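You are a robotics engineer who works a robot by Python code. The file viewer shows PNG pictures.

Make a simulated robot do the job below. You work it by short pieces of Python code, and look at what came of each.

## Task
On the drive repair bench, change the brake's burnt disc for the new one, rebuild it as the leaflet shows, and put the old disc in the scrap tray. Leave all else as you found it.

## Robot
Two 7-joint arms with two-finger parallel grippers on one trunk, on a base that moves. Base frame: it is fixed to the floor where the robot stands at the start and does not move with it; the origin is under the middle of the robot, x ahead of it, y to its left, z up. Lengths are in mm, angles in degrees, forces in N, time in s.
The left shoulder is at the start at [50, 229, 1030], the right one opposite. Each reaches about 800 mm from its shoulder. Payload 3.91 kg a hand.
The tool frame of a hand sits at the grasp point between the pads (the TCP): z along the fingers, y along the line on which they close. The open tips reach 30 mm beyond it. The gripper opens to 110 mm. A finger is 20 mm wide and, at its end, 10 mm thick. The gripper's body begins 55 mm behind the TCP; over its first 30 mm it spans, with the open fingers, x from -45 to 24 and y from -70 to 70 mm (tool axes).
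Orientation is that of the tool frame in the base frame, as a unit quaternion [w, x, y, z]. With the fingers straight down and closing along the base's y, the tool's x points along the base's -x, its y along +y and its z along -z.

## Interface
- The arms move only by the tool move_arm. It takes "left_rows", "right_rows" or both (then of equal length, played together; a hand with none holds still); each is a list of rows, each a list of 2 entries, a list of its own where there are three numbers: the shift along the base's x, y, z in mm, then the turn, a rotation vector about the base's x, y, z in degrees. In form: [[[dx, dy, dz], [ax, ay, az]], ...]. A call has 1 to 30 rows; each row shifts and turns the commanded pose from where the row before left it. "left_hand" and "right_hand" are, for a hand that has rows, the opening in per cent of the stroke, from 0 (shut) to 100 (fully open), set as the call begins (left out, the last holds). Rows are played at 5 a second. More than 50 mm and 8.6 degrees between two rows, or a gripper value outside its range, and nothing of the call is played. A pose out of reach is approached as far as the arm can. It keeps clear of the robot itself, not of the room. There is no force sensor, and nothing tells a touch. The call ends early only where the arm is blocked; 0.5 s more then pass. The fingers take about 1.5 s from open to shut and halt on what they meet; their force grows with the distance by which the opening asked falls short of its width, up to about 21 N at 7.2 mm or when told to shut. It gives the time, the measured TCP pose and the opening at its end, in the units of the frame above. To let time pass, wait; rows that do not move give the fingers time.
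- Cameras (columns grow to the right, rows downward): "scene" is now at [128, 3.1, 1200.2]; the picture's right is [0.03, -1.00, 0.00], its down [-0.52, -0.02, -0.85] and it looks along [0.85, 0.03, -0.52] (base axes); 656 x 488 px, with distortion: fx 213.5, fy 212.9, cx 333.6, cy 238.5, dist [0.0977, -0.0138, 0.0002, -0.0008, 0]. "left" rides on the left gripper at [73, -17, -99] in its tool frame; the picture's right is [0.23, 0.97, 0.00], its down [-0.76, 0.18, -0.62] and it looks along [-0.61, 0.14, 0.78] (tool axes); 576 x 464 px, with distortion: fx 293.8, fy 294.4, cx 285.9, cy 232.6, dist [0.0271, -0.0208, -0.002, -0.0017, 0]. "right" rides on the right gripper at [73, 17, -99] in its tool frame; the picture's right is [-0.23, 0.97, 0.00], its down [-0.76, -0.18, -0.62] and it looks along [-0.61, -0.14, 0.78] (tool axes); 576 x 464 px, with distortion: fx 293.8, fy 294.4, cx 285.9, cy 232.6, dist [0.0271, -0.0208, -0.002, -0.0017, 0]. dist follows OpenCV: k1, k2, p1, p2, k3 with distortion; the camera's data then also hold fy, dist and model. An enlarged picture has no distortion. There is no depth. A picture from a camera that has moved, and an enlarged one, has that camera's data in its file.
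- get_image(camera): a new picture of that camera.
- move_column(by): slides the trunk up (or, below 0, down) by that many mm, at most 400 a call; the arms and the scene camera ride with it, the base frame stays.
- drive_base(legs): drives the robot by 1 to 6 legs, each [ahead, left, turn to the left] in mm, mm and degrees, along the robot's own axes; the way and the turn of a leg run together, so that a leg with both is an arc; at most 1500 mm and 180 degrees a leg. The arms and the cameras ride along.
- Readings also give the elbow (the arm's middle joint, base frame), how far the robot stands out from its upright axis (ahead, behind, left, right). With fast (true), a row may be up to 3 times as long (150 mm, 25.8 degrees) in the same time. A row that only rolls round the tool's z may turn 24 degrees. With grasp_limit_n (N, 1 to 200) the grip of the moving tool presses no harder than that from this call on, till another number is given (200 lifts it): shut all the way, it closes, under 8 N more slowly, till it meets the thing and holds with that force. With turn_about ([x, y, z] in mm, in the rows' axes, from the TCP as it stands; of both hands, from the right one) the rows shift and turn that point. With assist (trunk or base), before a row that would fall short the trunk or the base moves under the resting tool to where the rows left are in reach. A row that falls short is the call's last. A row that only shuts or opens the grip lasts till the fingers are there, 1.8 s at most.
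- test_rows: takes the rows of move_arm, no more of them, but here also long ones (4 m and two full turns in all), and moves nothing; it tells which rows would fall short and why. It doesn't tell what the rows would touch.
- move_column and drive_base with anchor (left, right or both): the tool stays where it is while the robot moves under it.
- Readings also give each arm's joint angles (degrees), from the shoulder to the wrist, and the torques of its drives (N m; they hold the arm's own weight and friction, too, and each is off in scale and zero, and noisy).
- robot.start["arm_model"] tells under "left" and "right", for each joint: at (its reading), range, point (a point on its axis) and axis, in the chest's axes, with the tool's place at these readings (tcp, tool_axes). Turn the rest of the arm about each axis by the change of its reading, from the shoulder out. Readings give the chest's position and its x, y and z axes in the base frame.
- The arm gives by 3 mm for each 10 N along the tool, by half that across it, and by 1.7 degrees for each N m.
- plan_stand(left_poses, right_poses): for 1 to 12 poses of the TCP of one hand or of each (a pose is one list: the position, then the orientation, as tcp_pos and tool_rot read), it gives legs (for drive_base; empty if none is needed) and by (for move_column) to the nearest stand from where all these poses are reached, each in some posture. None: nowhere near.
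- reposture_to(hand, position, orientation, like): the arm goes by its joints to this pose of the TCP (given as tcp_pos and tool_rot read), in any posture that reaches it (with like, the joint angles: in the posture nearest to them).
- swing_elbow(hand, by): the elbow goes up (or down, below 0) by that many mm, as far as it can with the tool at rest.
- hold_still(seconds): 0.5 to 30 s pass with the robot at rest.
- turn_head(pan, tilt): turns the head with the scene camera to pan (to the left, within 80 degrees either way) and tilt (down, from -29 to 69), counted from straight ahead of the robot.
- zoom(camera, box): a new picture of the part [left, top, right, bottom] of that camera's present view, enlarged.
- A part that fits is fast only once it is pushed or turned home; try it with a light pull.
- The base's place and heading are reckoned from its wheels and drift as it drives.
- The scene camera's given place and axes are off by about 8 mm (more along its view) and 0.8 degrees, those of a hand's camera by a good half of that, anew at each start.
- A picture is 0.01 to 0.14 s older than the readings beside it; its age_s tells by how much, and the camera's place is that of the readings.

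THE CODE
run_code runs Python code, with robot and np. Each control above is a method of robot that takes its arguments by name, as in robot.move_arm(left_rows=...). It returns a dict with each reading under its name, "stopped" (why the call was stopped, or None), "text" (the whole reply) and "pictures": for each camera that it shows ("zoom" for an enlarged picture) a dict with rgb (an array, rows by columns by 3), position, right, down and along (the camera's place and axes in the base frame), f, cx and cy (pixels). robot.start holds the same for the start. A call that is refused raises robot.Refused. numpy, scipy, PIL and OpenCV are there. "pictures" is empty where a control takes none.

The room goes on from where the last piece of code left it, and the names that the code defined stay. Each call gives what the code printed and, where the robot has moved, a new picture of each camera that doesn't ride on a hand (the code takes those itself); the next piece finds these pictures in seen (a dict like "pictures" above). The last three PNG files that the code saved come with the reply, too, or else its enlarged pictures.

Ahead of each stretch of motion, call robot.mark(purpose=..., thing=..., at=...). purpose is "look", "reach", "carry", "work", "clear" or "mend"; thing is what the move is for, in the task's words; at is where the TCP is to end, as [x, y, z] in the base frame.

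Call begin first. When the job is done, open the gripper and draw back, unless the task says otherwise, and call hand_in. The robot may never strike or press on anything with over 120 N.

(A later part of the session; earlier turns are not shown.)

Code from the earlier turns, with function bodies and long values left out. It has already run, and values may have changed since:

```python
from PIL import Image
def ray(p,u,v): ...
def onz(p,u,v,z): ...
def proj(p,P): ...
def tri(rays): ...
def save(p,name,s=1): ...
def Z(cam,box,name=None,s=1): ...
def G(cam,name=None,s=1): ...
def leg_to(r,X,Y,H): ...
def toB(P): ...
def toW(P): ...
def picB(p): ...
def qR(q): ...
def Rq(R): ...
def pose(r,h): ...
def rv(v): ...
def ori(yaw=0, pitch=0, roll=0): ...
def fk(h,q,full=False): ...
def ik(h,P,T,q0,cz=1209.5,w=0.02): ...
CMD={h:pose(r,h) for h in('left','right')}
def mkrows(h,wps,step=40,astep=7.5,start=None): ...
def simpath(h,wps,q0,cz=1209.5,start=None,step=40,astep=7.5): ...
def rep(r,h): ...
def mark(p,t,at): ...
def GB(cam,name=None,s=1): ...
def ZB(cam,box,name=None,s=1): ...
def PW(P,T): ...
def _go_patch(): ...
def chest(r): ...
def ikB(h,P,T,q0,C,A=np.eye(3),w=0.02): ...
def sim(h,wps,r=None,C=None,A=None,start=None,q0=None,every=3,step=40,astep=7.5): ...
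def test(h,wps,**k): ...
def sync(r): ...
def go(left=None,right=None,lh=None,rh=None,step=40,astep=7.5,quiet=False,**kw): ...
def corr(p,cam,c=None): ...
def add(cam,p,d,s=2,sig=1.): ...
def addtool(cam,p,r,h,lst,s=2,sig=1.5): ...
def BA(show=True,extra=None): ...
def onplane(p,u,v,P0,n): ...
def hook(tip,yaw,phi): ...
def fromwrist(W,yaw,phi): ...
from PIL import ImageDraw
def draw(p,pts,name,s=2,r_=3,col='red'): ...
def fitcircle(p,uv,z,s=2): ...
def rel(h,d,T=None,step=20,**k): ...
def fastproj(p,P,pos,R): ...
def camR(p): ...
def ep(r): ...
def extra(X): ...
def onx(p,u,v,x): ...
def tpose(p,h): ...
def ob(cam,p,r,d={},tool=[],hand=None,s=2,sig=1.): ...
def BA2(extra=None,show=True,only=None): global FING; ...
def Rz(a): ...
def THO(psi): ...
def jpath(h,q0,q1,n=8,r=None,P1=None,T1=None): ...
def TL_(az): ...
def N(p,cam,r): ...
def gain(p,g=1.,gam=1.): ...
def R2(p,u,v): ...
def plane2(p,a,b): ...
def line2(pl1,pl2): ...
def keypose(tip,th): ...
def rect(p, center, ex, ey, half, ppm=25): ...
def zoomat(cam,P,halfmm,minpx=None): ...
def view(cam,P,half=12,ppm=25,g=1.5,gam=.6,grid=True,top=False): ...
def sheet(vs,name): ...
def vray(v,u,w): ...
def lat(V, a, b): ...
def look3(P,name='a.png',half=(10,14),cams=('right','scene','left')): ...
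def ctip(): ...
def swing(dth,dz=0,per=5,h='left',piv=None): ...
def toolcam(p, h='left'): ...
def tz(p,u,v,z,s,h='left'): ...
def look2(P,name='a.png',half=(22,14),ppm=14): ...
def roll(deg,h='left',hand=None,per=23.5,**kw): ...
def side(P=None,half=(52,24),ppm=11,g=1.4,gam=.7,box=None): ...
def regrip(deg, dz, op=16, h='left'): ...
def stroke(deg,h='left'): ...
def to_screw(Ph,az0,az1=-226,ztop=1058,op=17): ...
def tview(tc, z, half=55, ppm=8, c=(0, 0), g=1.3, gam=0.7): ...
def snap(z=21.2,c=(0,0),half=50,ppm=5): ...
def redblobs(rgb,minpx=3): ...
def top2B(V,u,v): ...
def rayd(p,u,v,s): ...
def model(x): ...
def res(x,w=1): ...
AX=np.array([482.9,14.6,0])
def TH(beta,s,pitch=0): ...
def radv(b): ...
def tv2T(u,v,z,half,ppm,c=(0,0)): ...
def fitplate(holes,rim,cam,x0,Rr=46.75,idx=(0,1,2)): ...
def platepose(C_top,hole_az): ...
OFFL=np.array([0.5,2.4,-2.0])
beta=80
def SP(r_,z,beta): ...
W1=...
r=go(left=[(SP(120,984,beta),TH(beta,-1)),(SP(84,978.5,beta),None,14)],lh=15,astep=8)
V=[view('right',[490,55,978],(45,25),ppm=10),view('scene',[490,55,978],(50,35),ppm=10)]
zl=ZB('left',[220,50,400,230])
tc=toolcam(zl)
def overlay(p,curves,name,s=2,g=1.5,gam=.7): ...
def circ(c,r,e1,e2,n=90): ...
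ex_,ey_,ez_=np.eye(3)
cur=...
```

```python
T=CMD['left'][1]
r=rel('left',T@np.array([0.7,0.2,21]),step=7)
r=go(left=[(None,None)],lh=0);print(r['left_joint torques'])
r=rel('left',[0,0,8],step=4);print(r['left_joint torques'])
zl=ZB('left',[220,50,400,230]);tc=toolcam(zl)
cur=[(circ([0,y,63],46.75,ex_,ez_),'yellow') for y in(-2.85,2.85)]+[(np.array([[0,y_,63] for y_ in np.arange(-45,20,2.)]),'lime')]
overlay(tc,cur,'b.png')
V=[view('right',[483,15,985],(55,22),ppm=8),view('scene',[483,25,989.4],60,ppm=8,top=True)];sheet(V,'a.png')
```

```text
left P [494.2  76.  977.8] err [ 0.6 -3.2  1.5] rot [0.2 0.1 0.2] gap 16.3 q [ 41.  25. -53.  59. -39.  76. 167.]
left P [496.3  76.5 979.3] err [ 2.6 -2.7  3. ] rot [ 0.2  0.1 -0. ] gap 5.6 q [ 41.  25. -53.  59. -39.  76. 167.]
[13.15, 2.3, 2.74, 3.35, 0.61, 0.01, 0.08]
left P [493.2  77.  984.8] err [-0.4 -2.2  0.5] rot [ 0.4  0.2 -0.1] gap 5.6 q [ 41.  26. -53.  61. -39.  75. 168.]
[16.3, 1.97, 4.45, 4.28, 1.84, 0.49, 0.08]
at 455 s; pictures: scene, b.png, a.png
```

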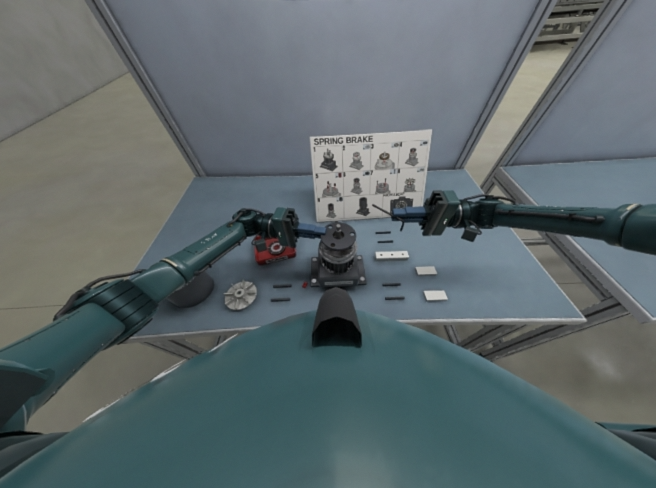

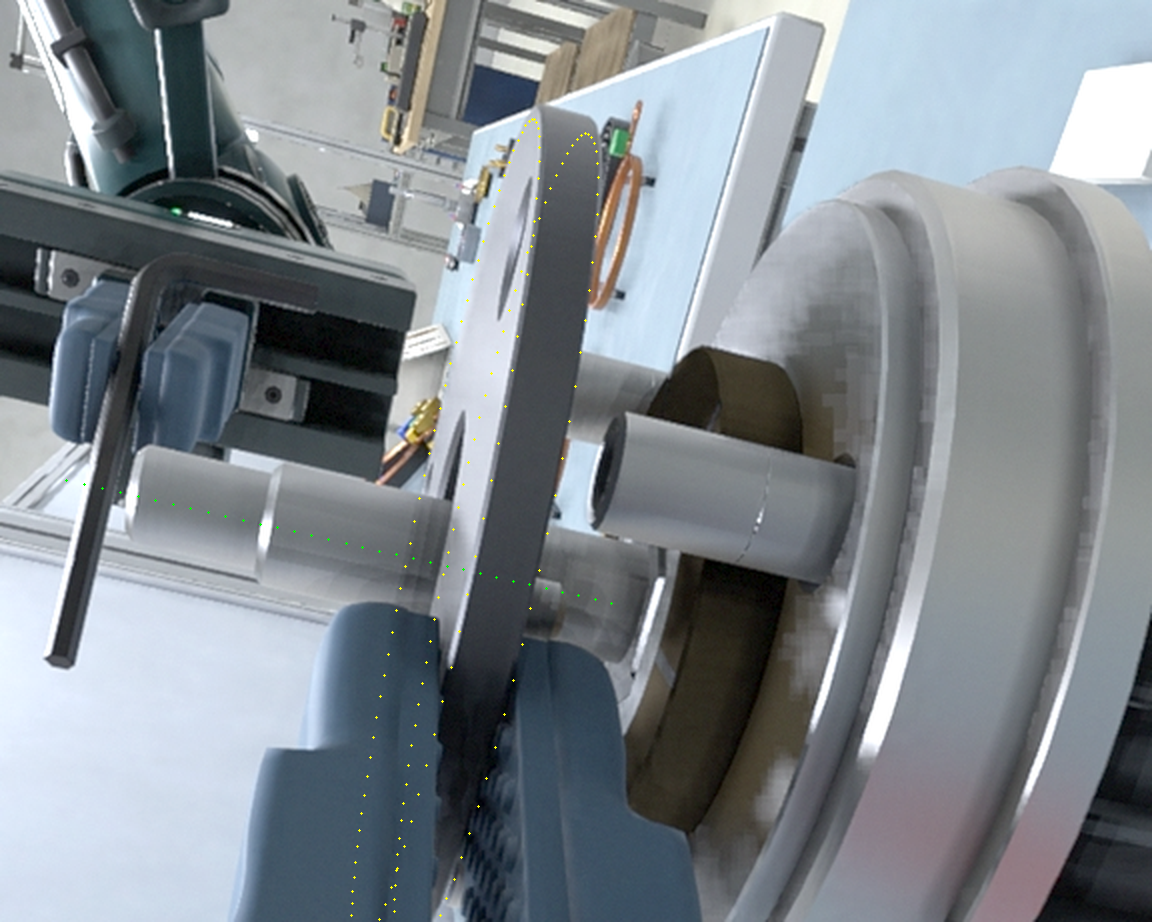

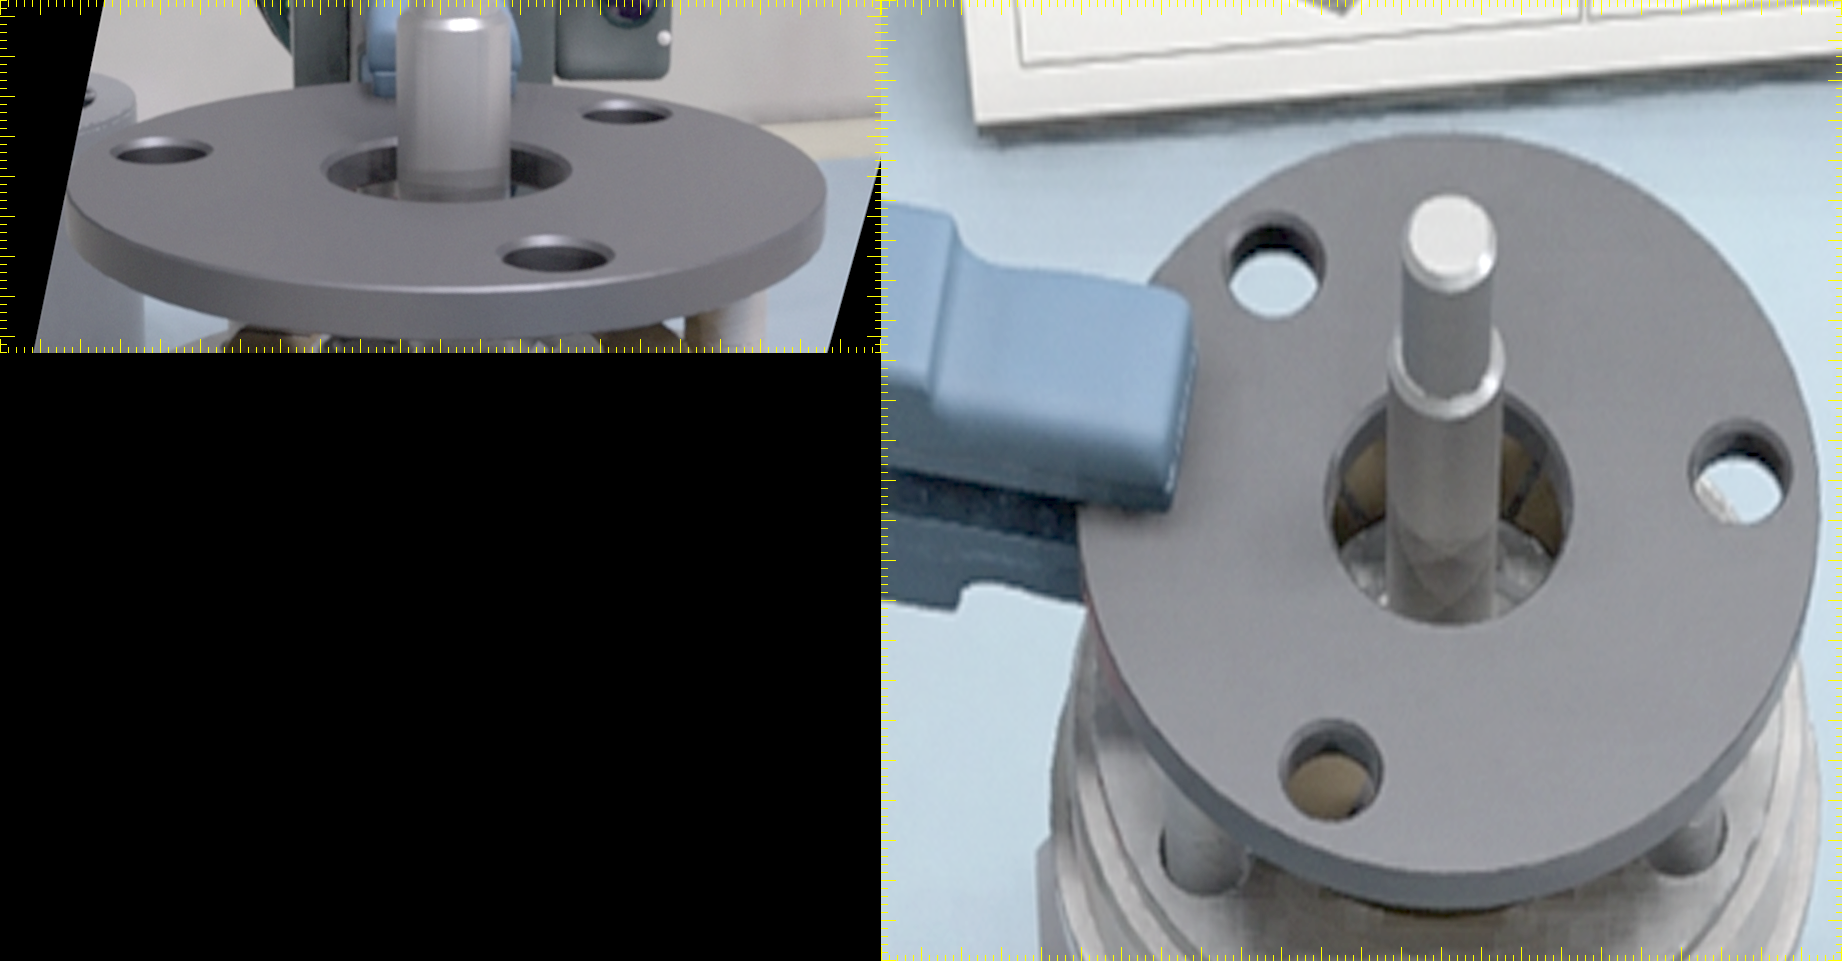

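```python
def THp(beta,s,up):
    T=TH(beta,s);ax=np.cross(T[:,2],[0,0,1.]);return rv(ax*up)@T
P0=CMD['left'][0].copy();WL=190
Pl=np.r_[P0[:2],1039];Wr=Pl+WL*radv(beta)
def wp(beta,s,up,dz): T=THp(beta,s,up);return (Wr+[0,0,dz]+WL*T[:,2],T)
UPW=[(Pl,None,12),wp(80,-1,16,-20),wp(80,-1,40,-70),wp(80,-1,70,-100)]
b2=78.3
Pu,Tu=UPW[-1]
ROLL=[(Pu,rv(Tu[:,2]*a)@Tu) for a in (90,180)]
P2=SP(63,1041,b2)
DNW=[wp(79.5,1,40,-70),wp(79,1,16,-20),(P2,TH(b2,1))]
test('left',UPW+ROLL+DNW);q=sim('left',UPW+ROLL+DNW,every=4)
```

```text
every row is in reach
0 [494.  79. 995.] [ 41.  27. -53.  63. -39.  75. 169.] e 0.0 elb [ 257.  379. 1065.] wr [527. 266. 995.]
4 [ 494.   79. 1039.] [ 46.  32. -59.  71. -32.  69. 172.] e 0.0 elb [ 264.  403. 1090.] wr [ 527.  266. 1039.]
8 [ 497.   96. 1076.] [ 41.  27. -50.  65. -19.  79. 166.] e 0.0 elb [ 254.  381. 1063.] wr [ 527.  269. 1005.]
12 [ 505.  143. 1098.] [ 37.  20. -42.  54.  -4.  94. 165.] e 0.0 elb [ 249.  347. 1041.] wr [527. 269. 958.]
16 [ 515.  202. 1118.] [ 35.  15. -32.  49.   9. 102. 165.] e 0.0 elb [ 245.  322. 1030.] wr [527. 266. 939.]
20 [ 515.  202. 1118.] [ 33.  12. -26.  49.   4. 102. 137.] e 0.0 elb [ 242.  311. 1024.] wr [527. 266. 939.]
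24 [ 515.  202. 1118.] [ 32.  10. -20.  49.  -2. 102. 110.] e 0.0 elb [ 239.  300. 1019.] wr [527. 266. 939.]
28 [ 515.  202. 1118.] [ 31.   7. -13.  49.  -7. 102.  83.] e 0.0 elb [ 237.  287. 1016.] wr [527. 266. 939.]
32 [ 515.  202. 1118.] [ 31.   4.  -7.  49. -13. 103.  56.] e 0.0 elb [ 236.  275. 1014.] wr [527. 266. 939.]
36 [ 515.  202. 1118.] [ 31.   2.  -1.  49. -18. 103.  29.] e 0.0 elb [ 235.  262. 1013.] wr [527. 266. 939.]
40 [ 512.  186. 1112.] [ 31.   1.   2.  50. -26. 104.   7.] e 0.0 elb [ 235.  258. 1012.] wr [527. 268. 941.]
44 [ 500.  123. 1091.] [ 29.   5.  -7.  57. -42.  98.   2.] e 0.0 elb [ 229.  278. 1010.] wr [527. 266. 969.]
48 [ 492.   87. 1071.] [ 30.  11. -15.  67. -57.  91.   5.] e 0.0 elb [ 229.  308. 1014.] wr [ 527.  266. 1019.]
51 [ 496.   79. 1039.] [ 33.  15. -21.  68. -67.  89.   6.] e 0.0 elb [ 240.  324. 1026.] wr [ 535.  265. 1039.]
at 455 s; pictures: scene
```

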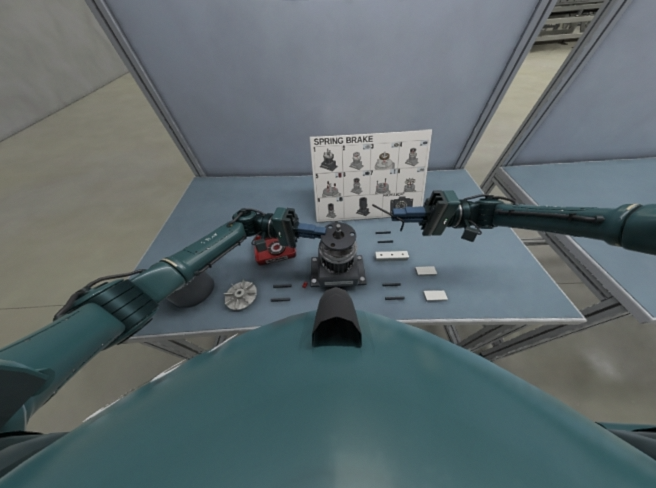

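```python
def rz_(T,a): return rv(T[:,2]*a)@T
UPW2=[(Pl,rz_(TH(80,-1),4),13)]+[(p,rz_(T,4)) for p,T in UPW[1:]]
r=go(left=UPW2[:1]);print(r['left_joint torques'])
pl_a=ZB('left',[200,60,400,260])
V=[view('right',[483,15,1030],(55,22),ppm=8)];sheet(V,'a.png')
assert 4.5<r['left_finger_gap']<6.5
r=go(left=UPW2[1:],astep=6.5);print(r['left_joint torques'])
pl_b=ZB('left',[200,60,400,260])
sheet([dict(I=Image.fromarray(p['rgb'])) for p in(pl_a,pl_b)],'b.png')
```

```text
left P [ 495.4   75.8 1040.8] err [ 1.8 -3.3  1.8] rot [0.  0.3 0.1] gap 5.6 q [ 43.  30. -52.  71. -39.  71. 172.]
[15.96, 2.44, 4.4, 4.16, 1.75, 0.04, 0.12]
left P [ 515.1  200.7 1118.5] err [-0.2 -1.6  1. ] rot [-0.2 -0.1 -0. ] gap 5.6 q [ 33.  13. -28.  50.   6. 101. 170.]
[15.54, 1.82, 2.15, 5.47, 0.65, -0.1, 0.08]
at 459 s; pictures: scene, a.png, b.png
```

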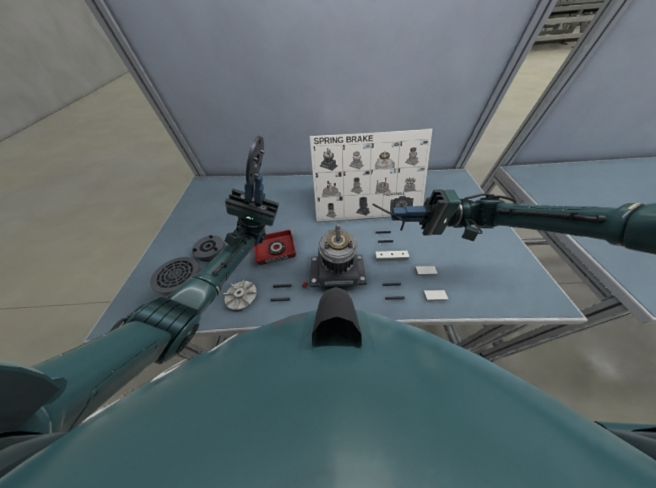

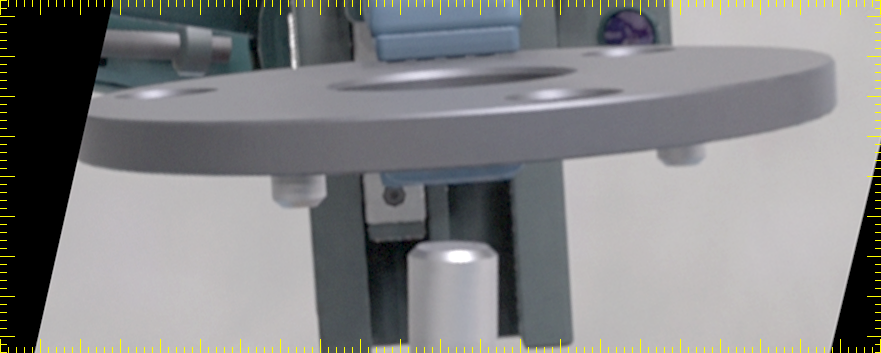

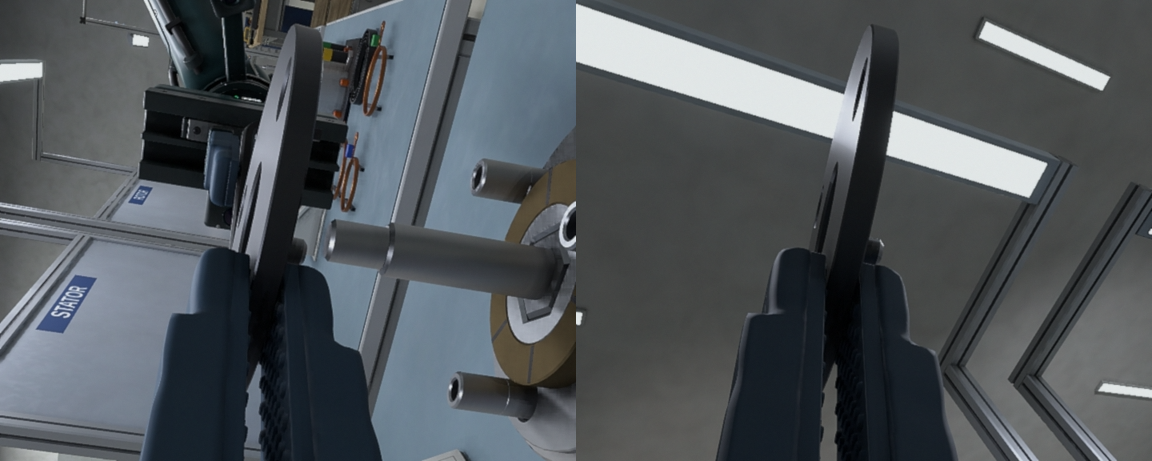

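```python
r=go(left=ROLL,astep=15)
pl_c=ZB('left',[200,60,400,260])
assert 4.5<r['left_finger_gap']<6.5
r=go(left=DNW,astep=6.5);print(r['left_joint torques'])
pl_d=ZB('left',[200,60,400,260])
sheet([dict(I=Image.fromarray(p['rgb'])) for p in(pl_c,pl_d)],'b.png')
V=[view('right',[483,15,1030],(55,22),ppm=8),view('scene',[483,15,1030],(60,45),ppm=8)];sheet(V,'a.png')
```

```text
left P [ 517.6  201.8 1118.7] err [ 2.3 -0.5  1.2] rot [-0.2 -0.2 -0.2] gap 5.6 q [ 31.  -3.  10.  50. -28. 105.  11.]
left P [ 495.1   78.6 1040.1] err [-1.1 -0.   1.1] rot [ 0.4  0.  -0. ] gap 5.6 q [ 32.  12. -16.  69. -72.  92.   8.]
[15.13, 0.66, 1.73, 5.6, 1.84, -0.36, -0.03]
at 465 s; pictures: scene, b.png, a.png
```

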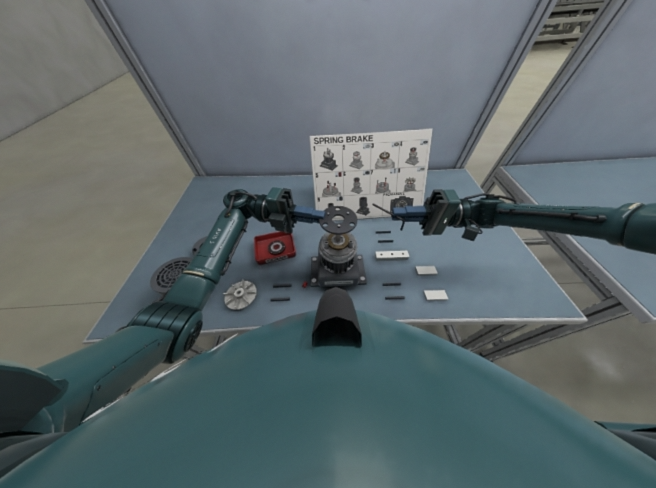

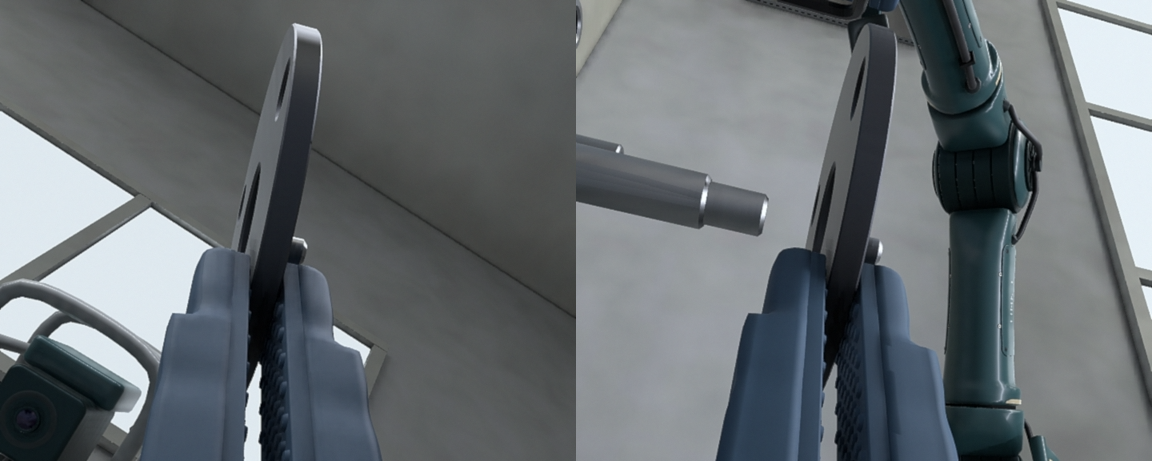

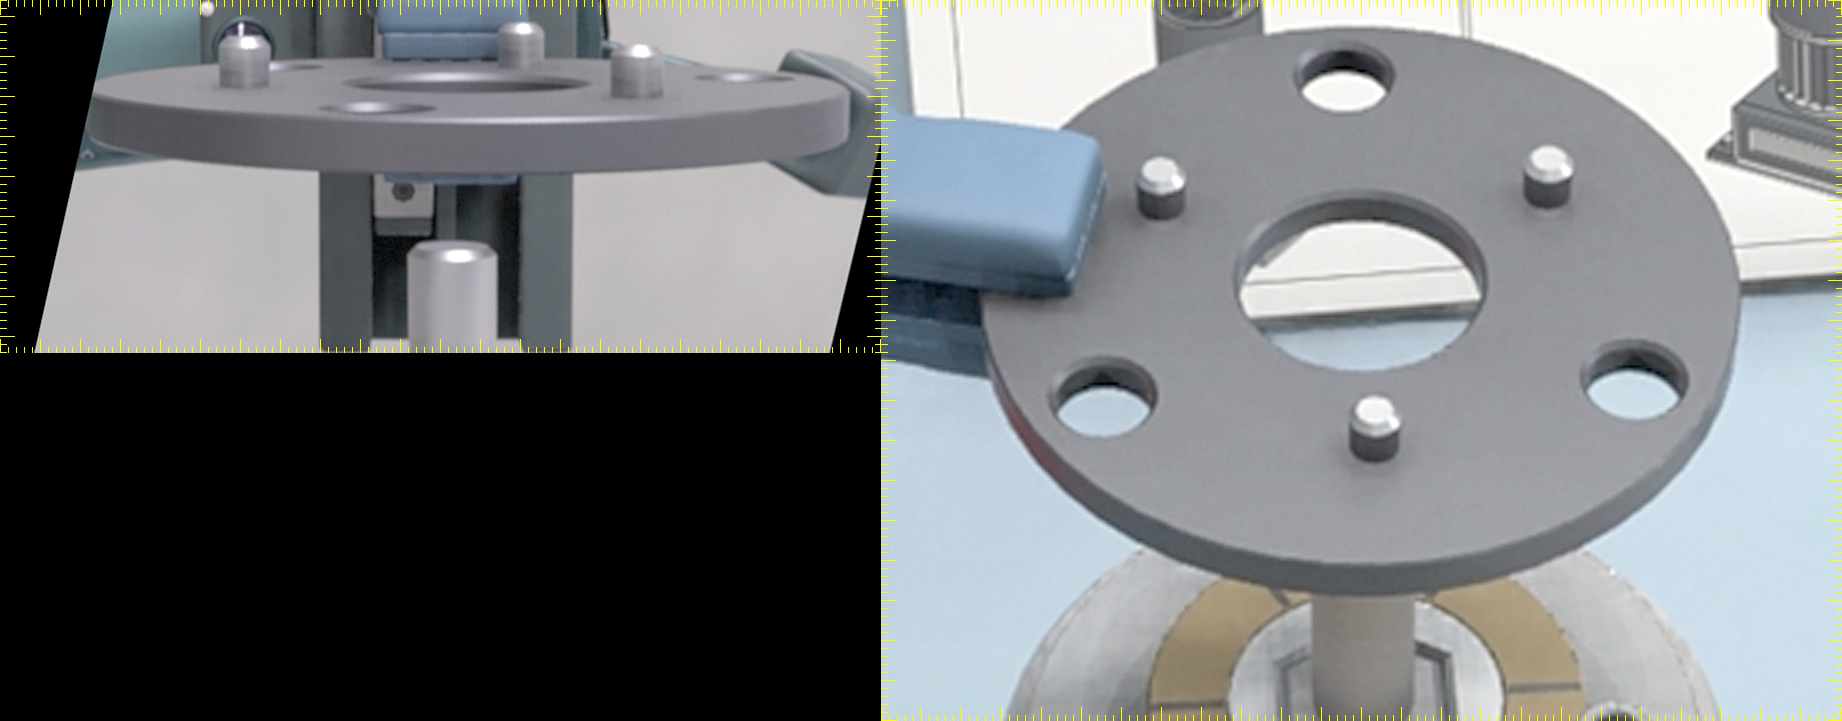

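```python
P=CMD['left'][0]+[-2.1,-0.4,0]
r=go(left=[(P-[0,0,8],None,8),(P-[0,0,48],None,13),(P-[0,0,58],None,5)]);print(r['left_joint torques'])
def holecheck(zc=978):
    V=[view('right',[483,15,zc-4],(55,24),ppm=16)];sheet(V,'a.png')
    V2=[view('scene',[476,15,zc-4],(55,36),ppm=14)];sheet(V2,'b.png')
    zl=ZB('left',[200,60,400,260],'c.png',1.6);return V,V2,zl
HC=holecheck()
```

```text
left P [495.2  76.9 983.7] err [ 1.2 -1.4  2.7] rot [ 0.2  0.2 -0.2] gap 5.6 q [ 32.  10. -16.  58. -74.  94.  -2.]
[15.89, 0.4, 1.65, 6.08, 1.8, -0.03, 0.11]
at 467 s; pictures: scene, a.png, b.png, c.png
```

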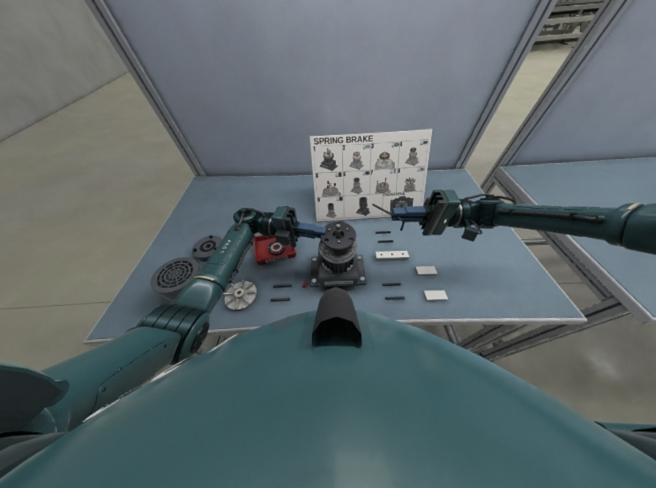

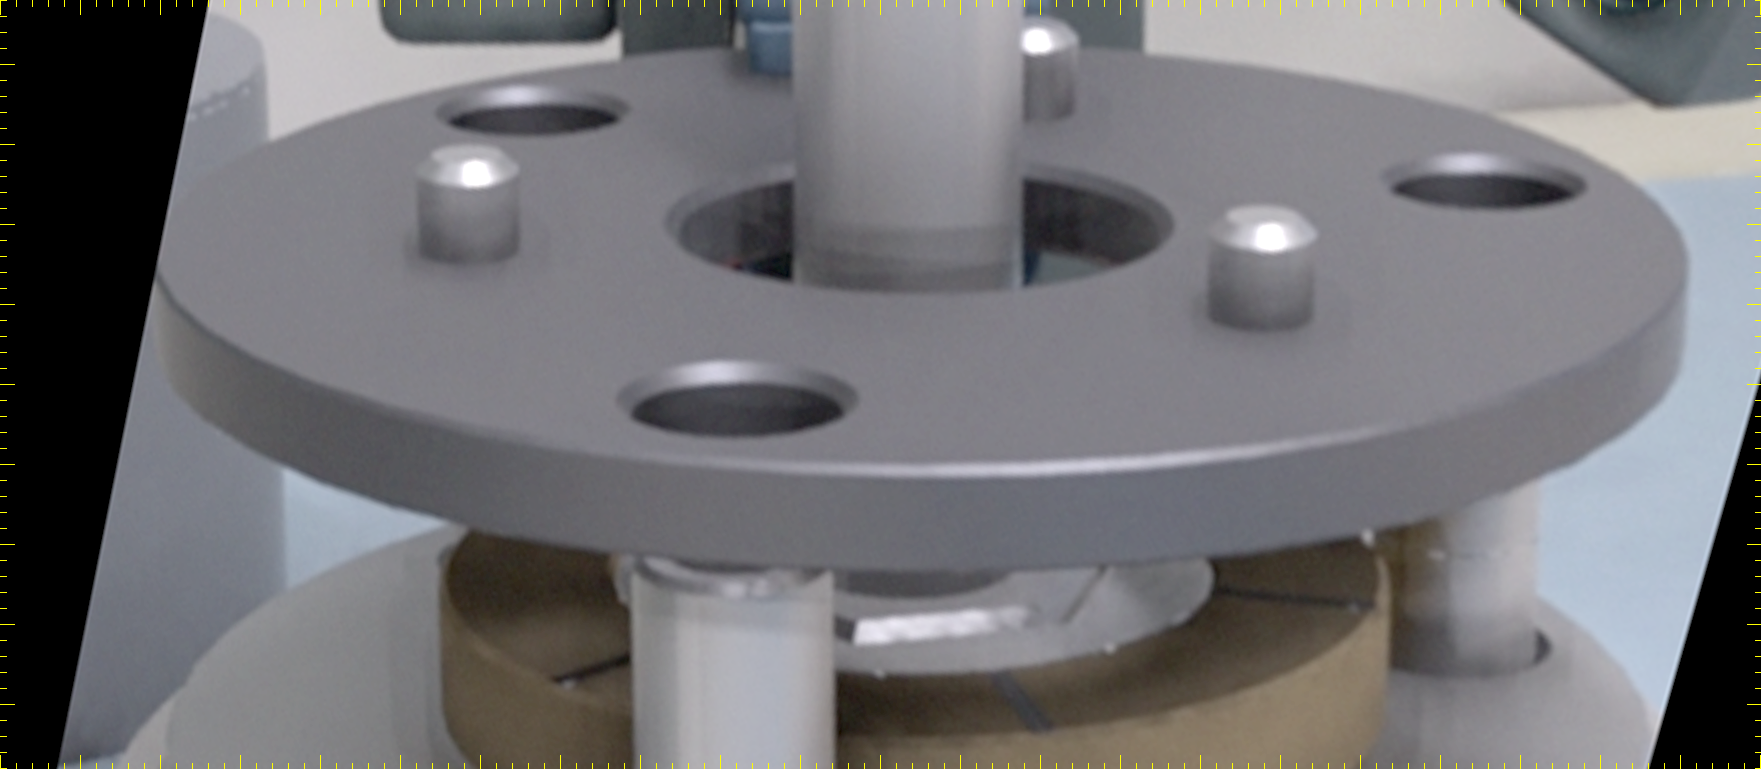

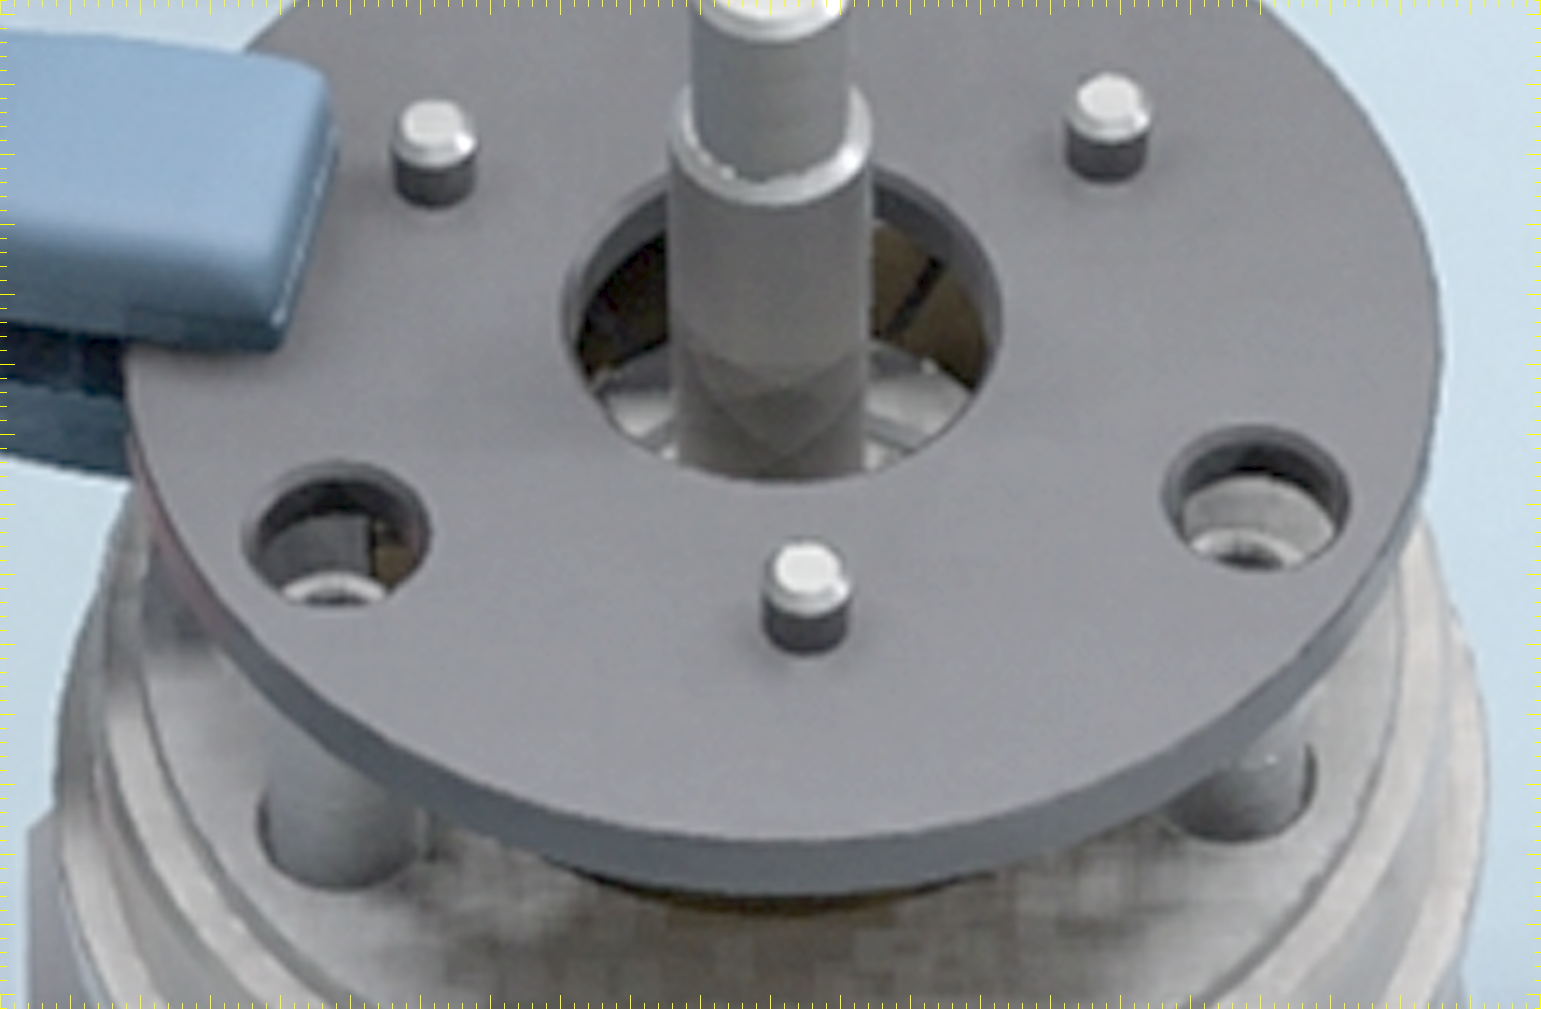

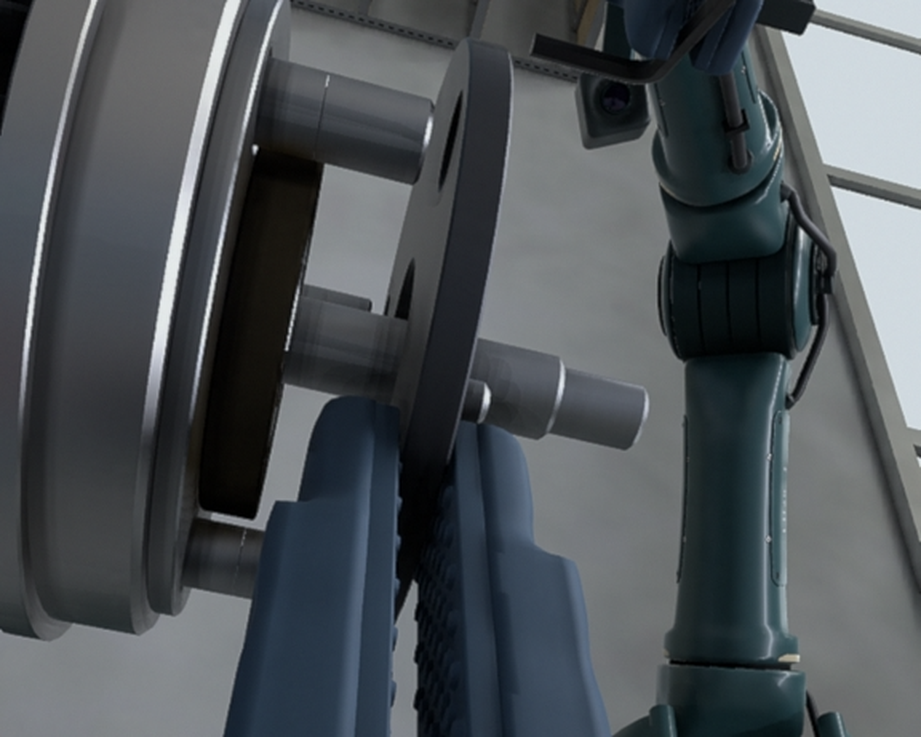

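```python
P,T=CMD['left'];Rz_=rv([0,0,0.7]);c=np.r_[AX[:2]+OFFL[:2],P[2]]
P=c+Rz_@(P-c)+[-0.6,0.6,0]
r=go(left=[(P-[0,0,1],Rz_@T)],quiet=True)
SV=[]
for dz in (-3,-3):
    r=rel('left',[0,0,dz],step=1.5);print(r['left_joint torques'])
    SV.append(view('right',[483,15,974],(55,24),ppm=8))
    if r['left_joint torques'][4]<1.2: break
sheet(SV,'a.png')
V2=[view('scene',[476,15,974],(55,36),ppm=14)];sheet(V2,'b.png')
```

```text
left P [494.4  77.4 979. ] err [ 1.7 -1.7  2. ] rot [-0.1  0.  -0.2] gap 5.6 q [ 31.  10. -16.  58. -74.  93.  -3.]
[15.89, 0.17, 1.8, 5.82, 1.77, 0.07, 0.08]
left P [492.6  77.8 974.8] err [-0.2 -1.3  0.8] rot [-0.2  0.  -0.3] gap 5.6 q [ 31.  10. -16.  58. -74.  93.  -4.]
[15.88, -0.52, 0.78, 5.73, 1.69, 0.15, 0.03]
at 469 s; pictures: scene, a.png, b.png
```

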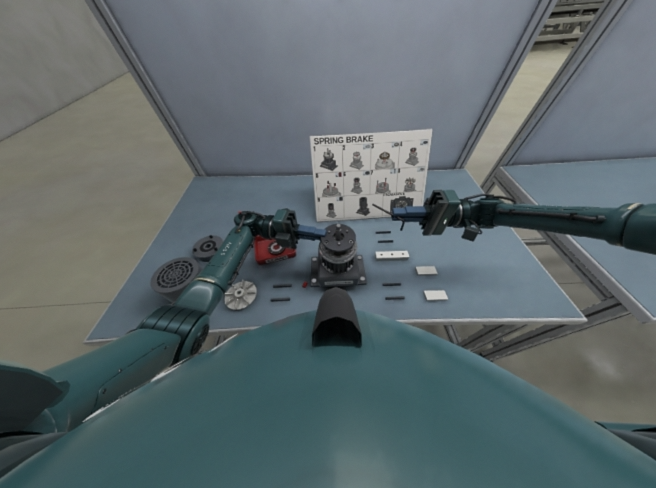

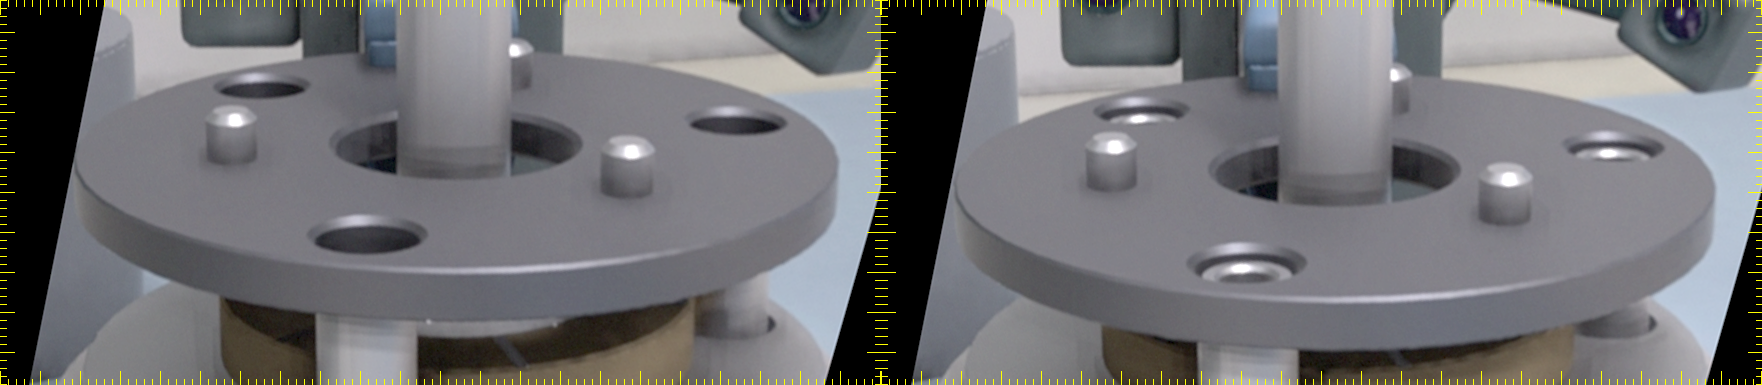

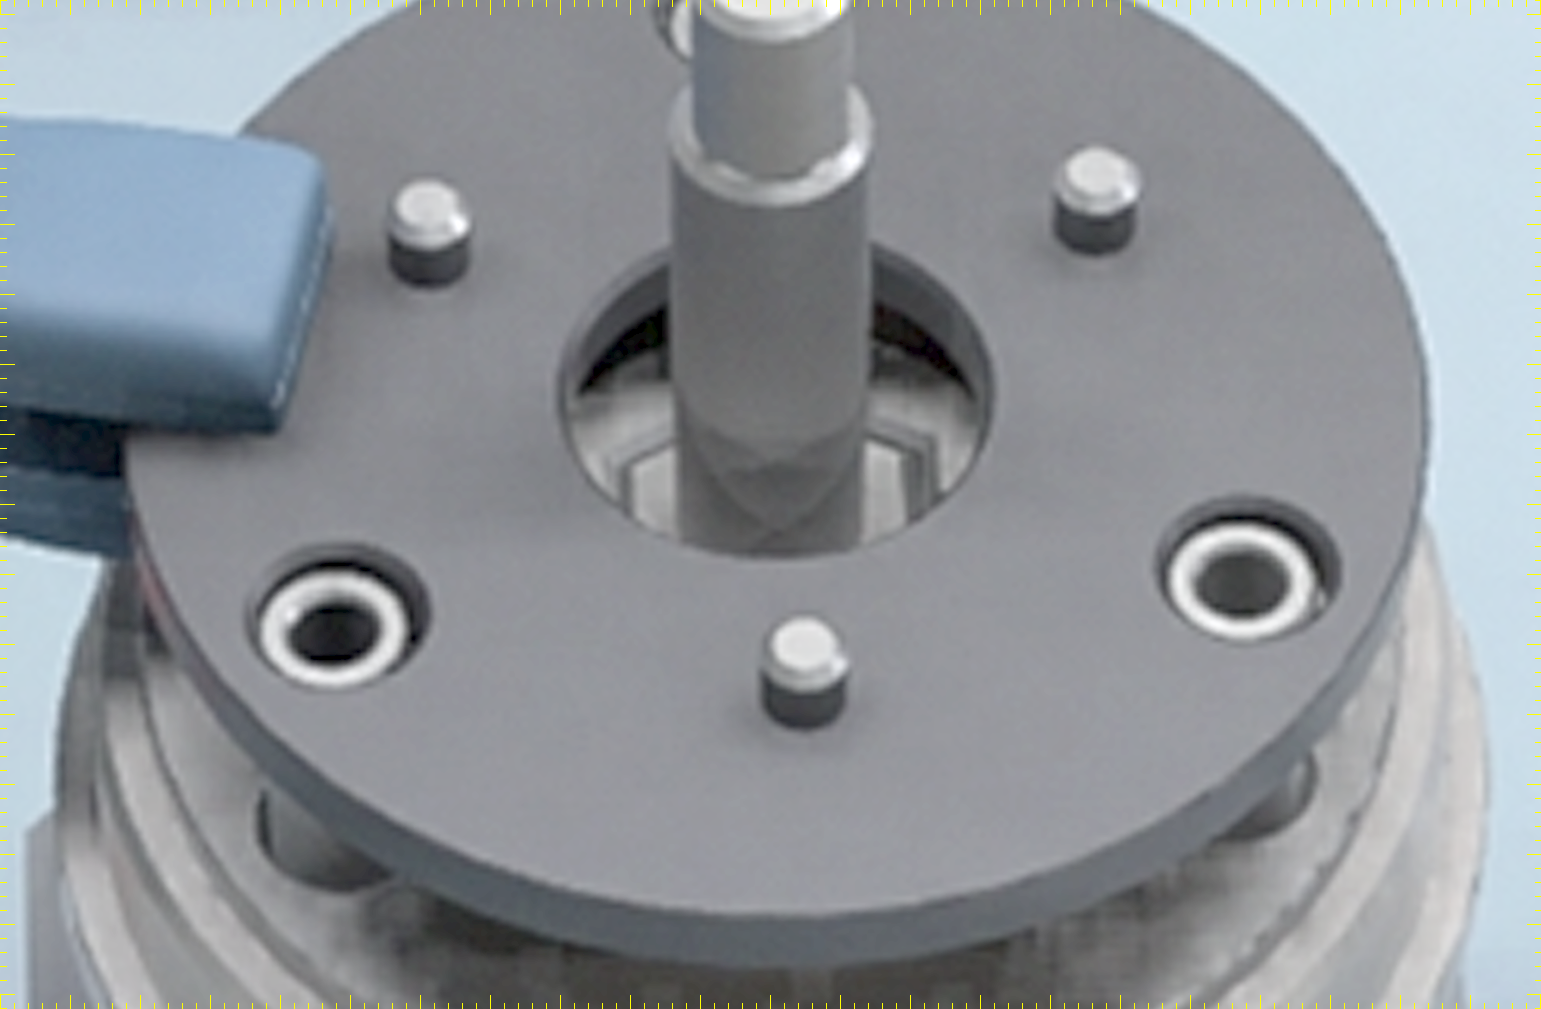

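```python
r=rel('left',[0,0.4,-4.7],step=1.6);print(r['left_joint torques'])
sheet([view('right',[483,15,970],(55,24),ppm=10)],'a.png')
zl=ZB('left',[220,110,340,230],'c.png',1.6)
```

```text
left P [494.7  78.  972. ] err [ 1.9 -1.4  2.7] rot [-0.2  0.  -0.3] gap 5.6 q [ 31.  10. -16.  57. -74.  93.  -5.]
[14.25, 0.04, 1.21, 5.3, 1.62, 0.42, -0.03]
at 470 s; pictures: scene, a.png, c.png
```

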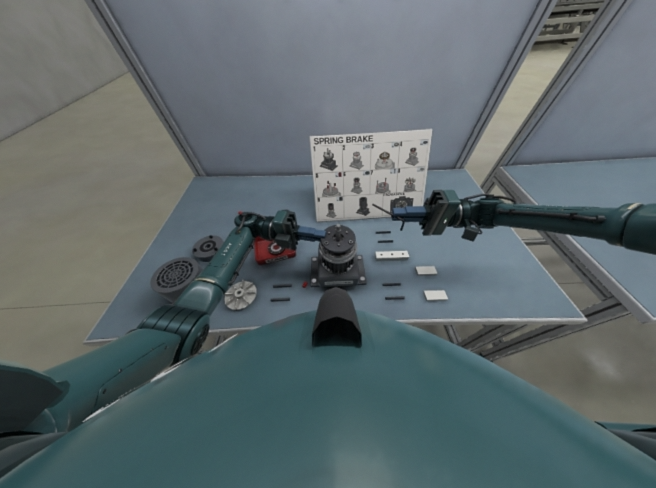

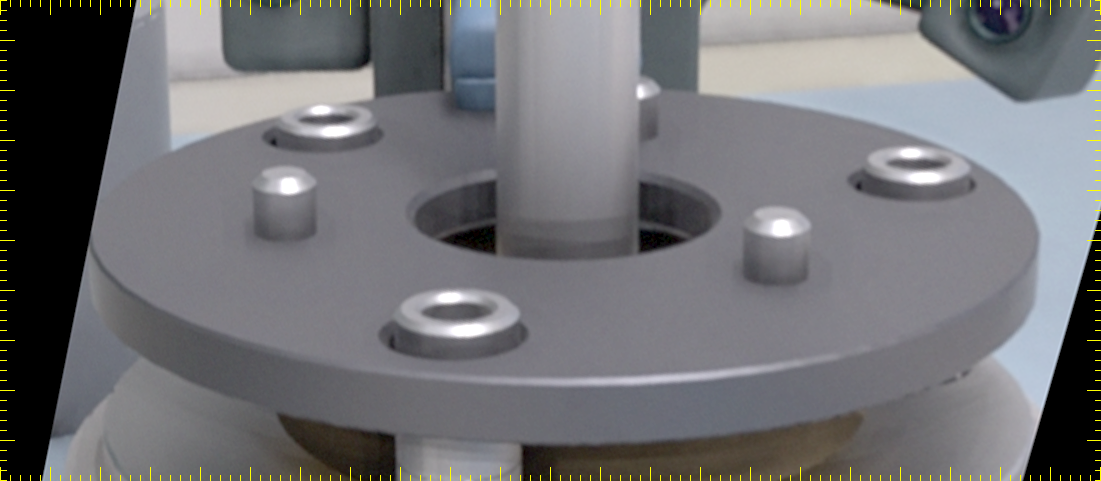

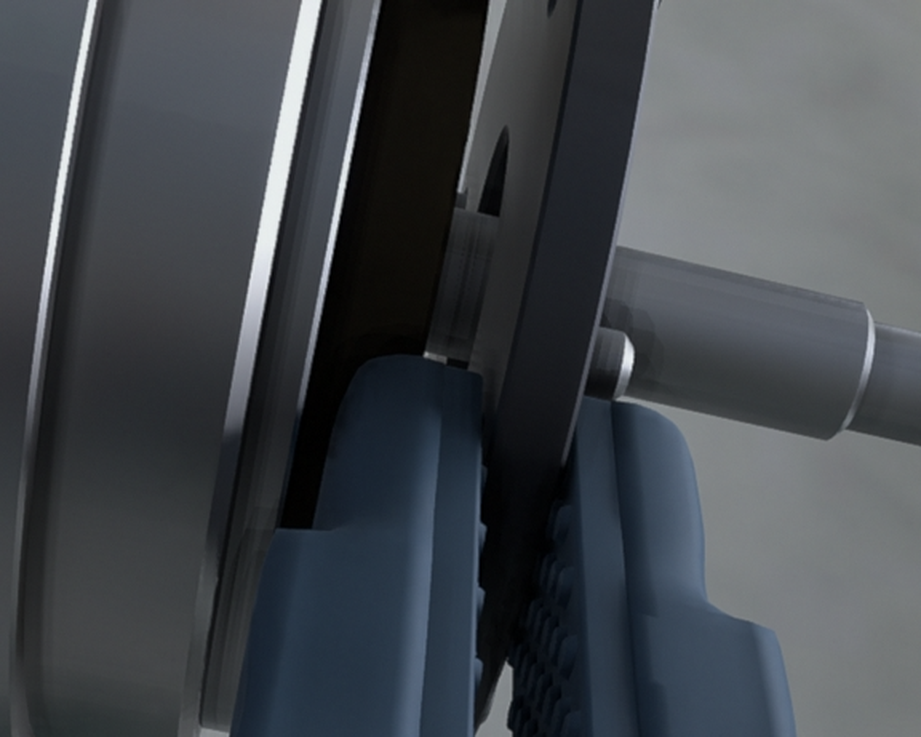

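```python
T=CMD['left'][1]
mark('clear','armature plate',CMD['left'][0]-T[:,2]*45)
r=go(left=[(None,None)],lh=9);print(r['left_joint torques'])
r=go(left=[(CMD['left'][0]-T[:,2]*16,None,4),(CMD['left'][0]-T[:,2]*45,None,15)]);print(r['left_joint torques'])
arm1=[view('right',[483,15,968],(58,40),ppm=8),view('scene',[483,15,968],(58,45),ppm=8)];sheet(arm1,'a.png')
zl=ZB('left',[180,40,400,240],'c.png',1.6)
```

```text
left P [493.1  78.2 971.1] err [ 0.3 -1.2  1.8] rot [ 0.1  0.1 -0.3] gap 9.6 q [ 31.  10. -16.  57. -74.  93.  -4.]
[14.64, 1.49, 1.4, 4.97, 1.32, 0.01, 0.12]
left P [502.4 121.5 972.3] err [ 1.1 -2.1  3. ] rot [ 0.   0.1 -0.2] gap 9.1 q [ 33.  13. -15.  52. -72.  98.  -7.]
[14.72, 1.8, 1.32, 4.69, 1.15, 0.16, 0.02]
at 472 s; pictures: scene, a.png, c.png
```

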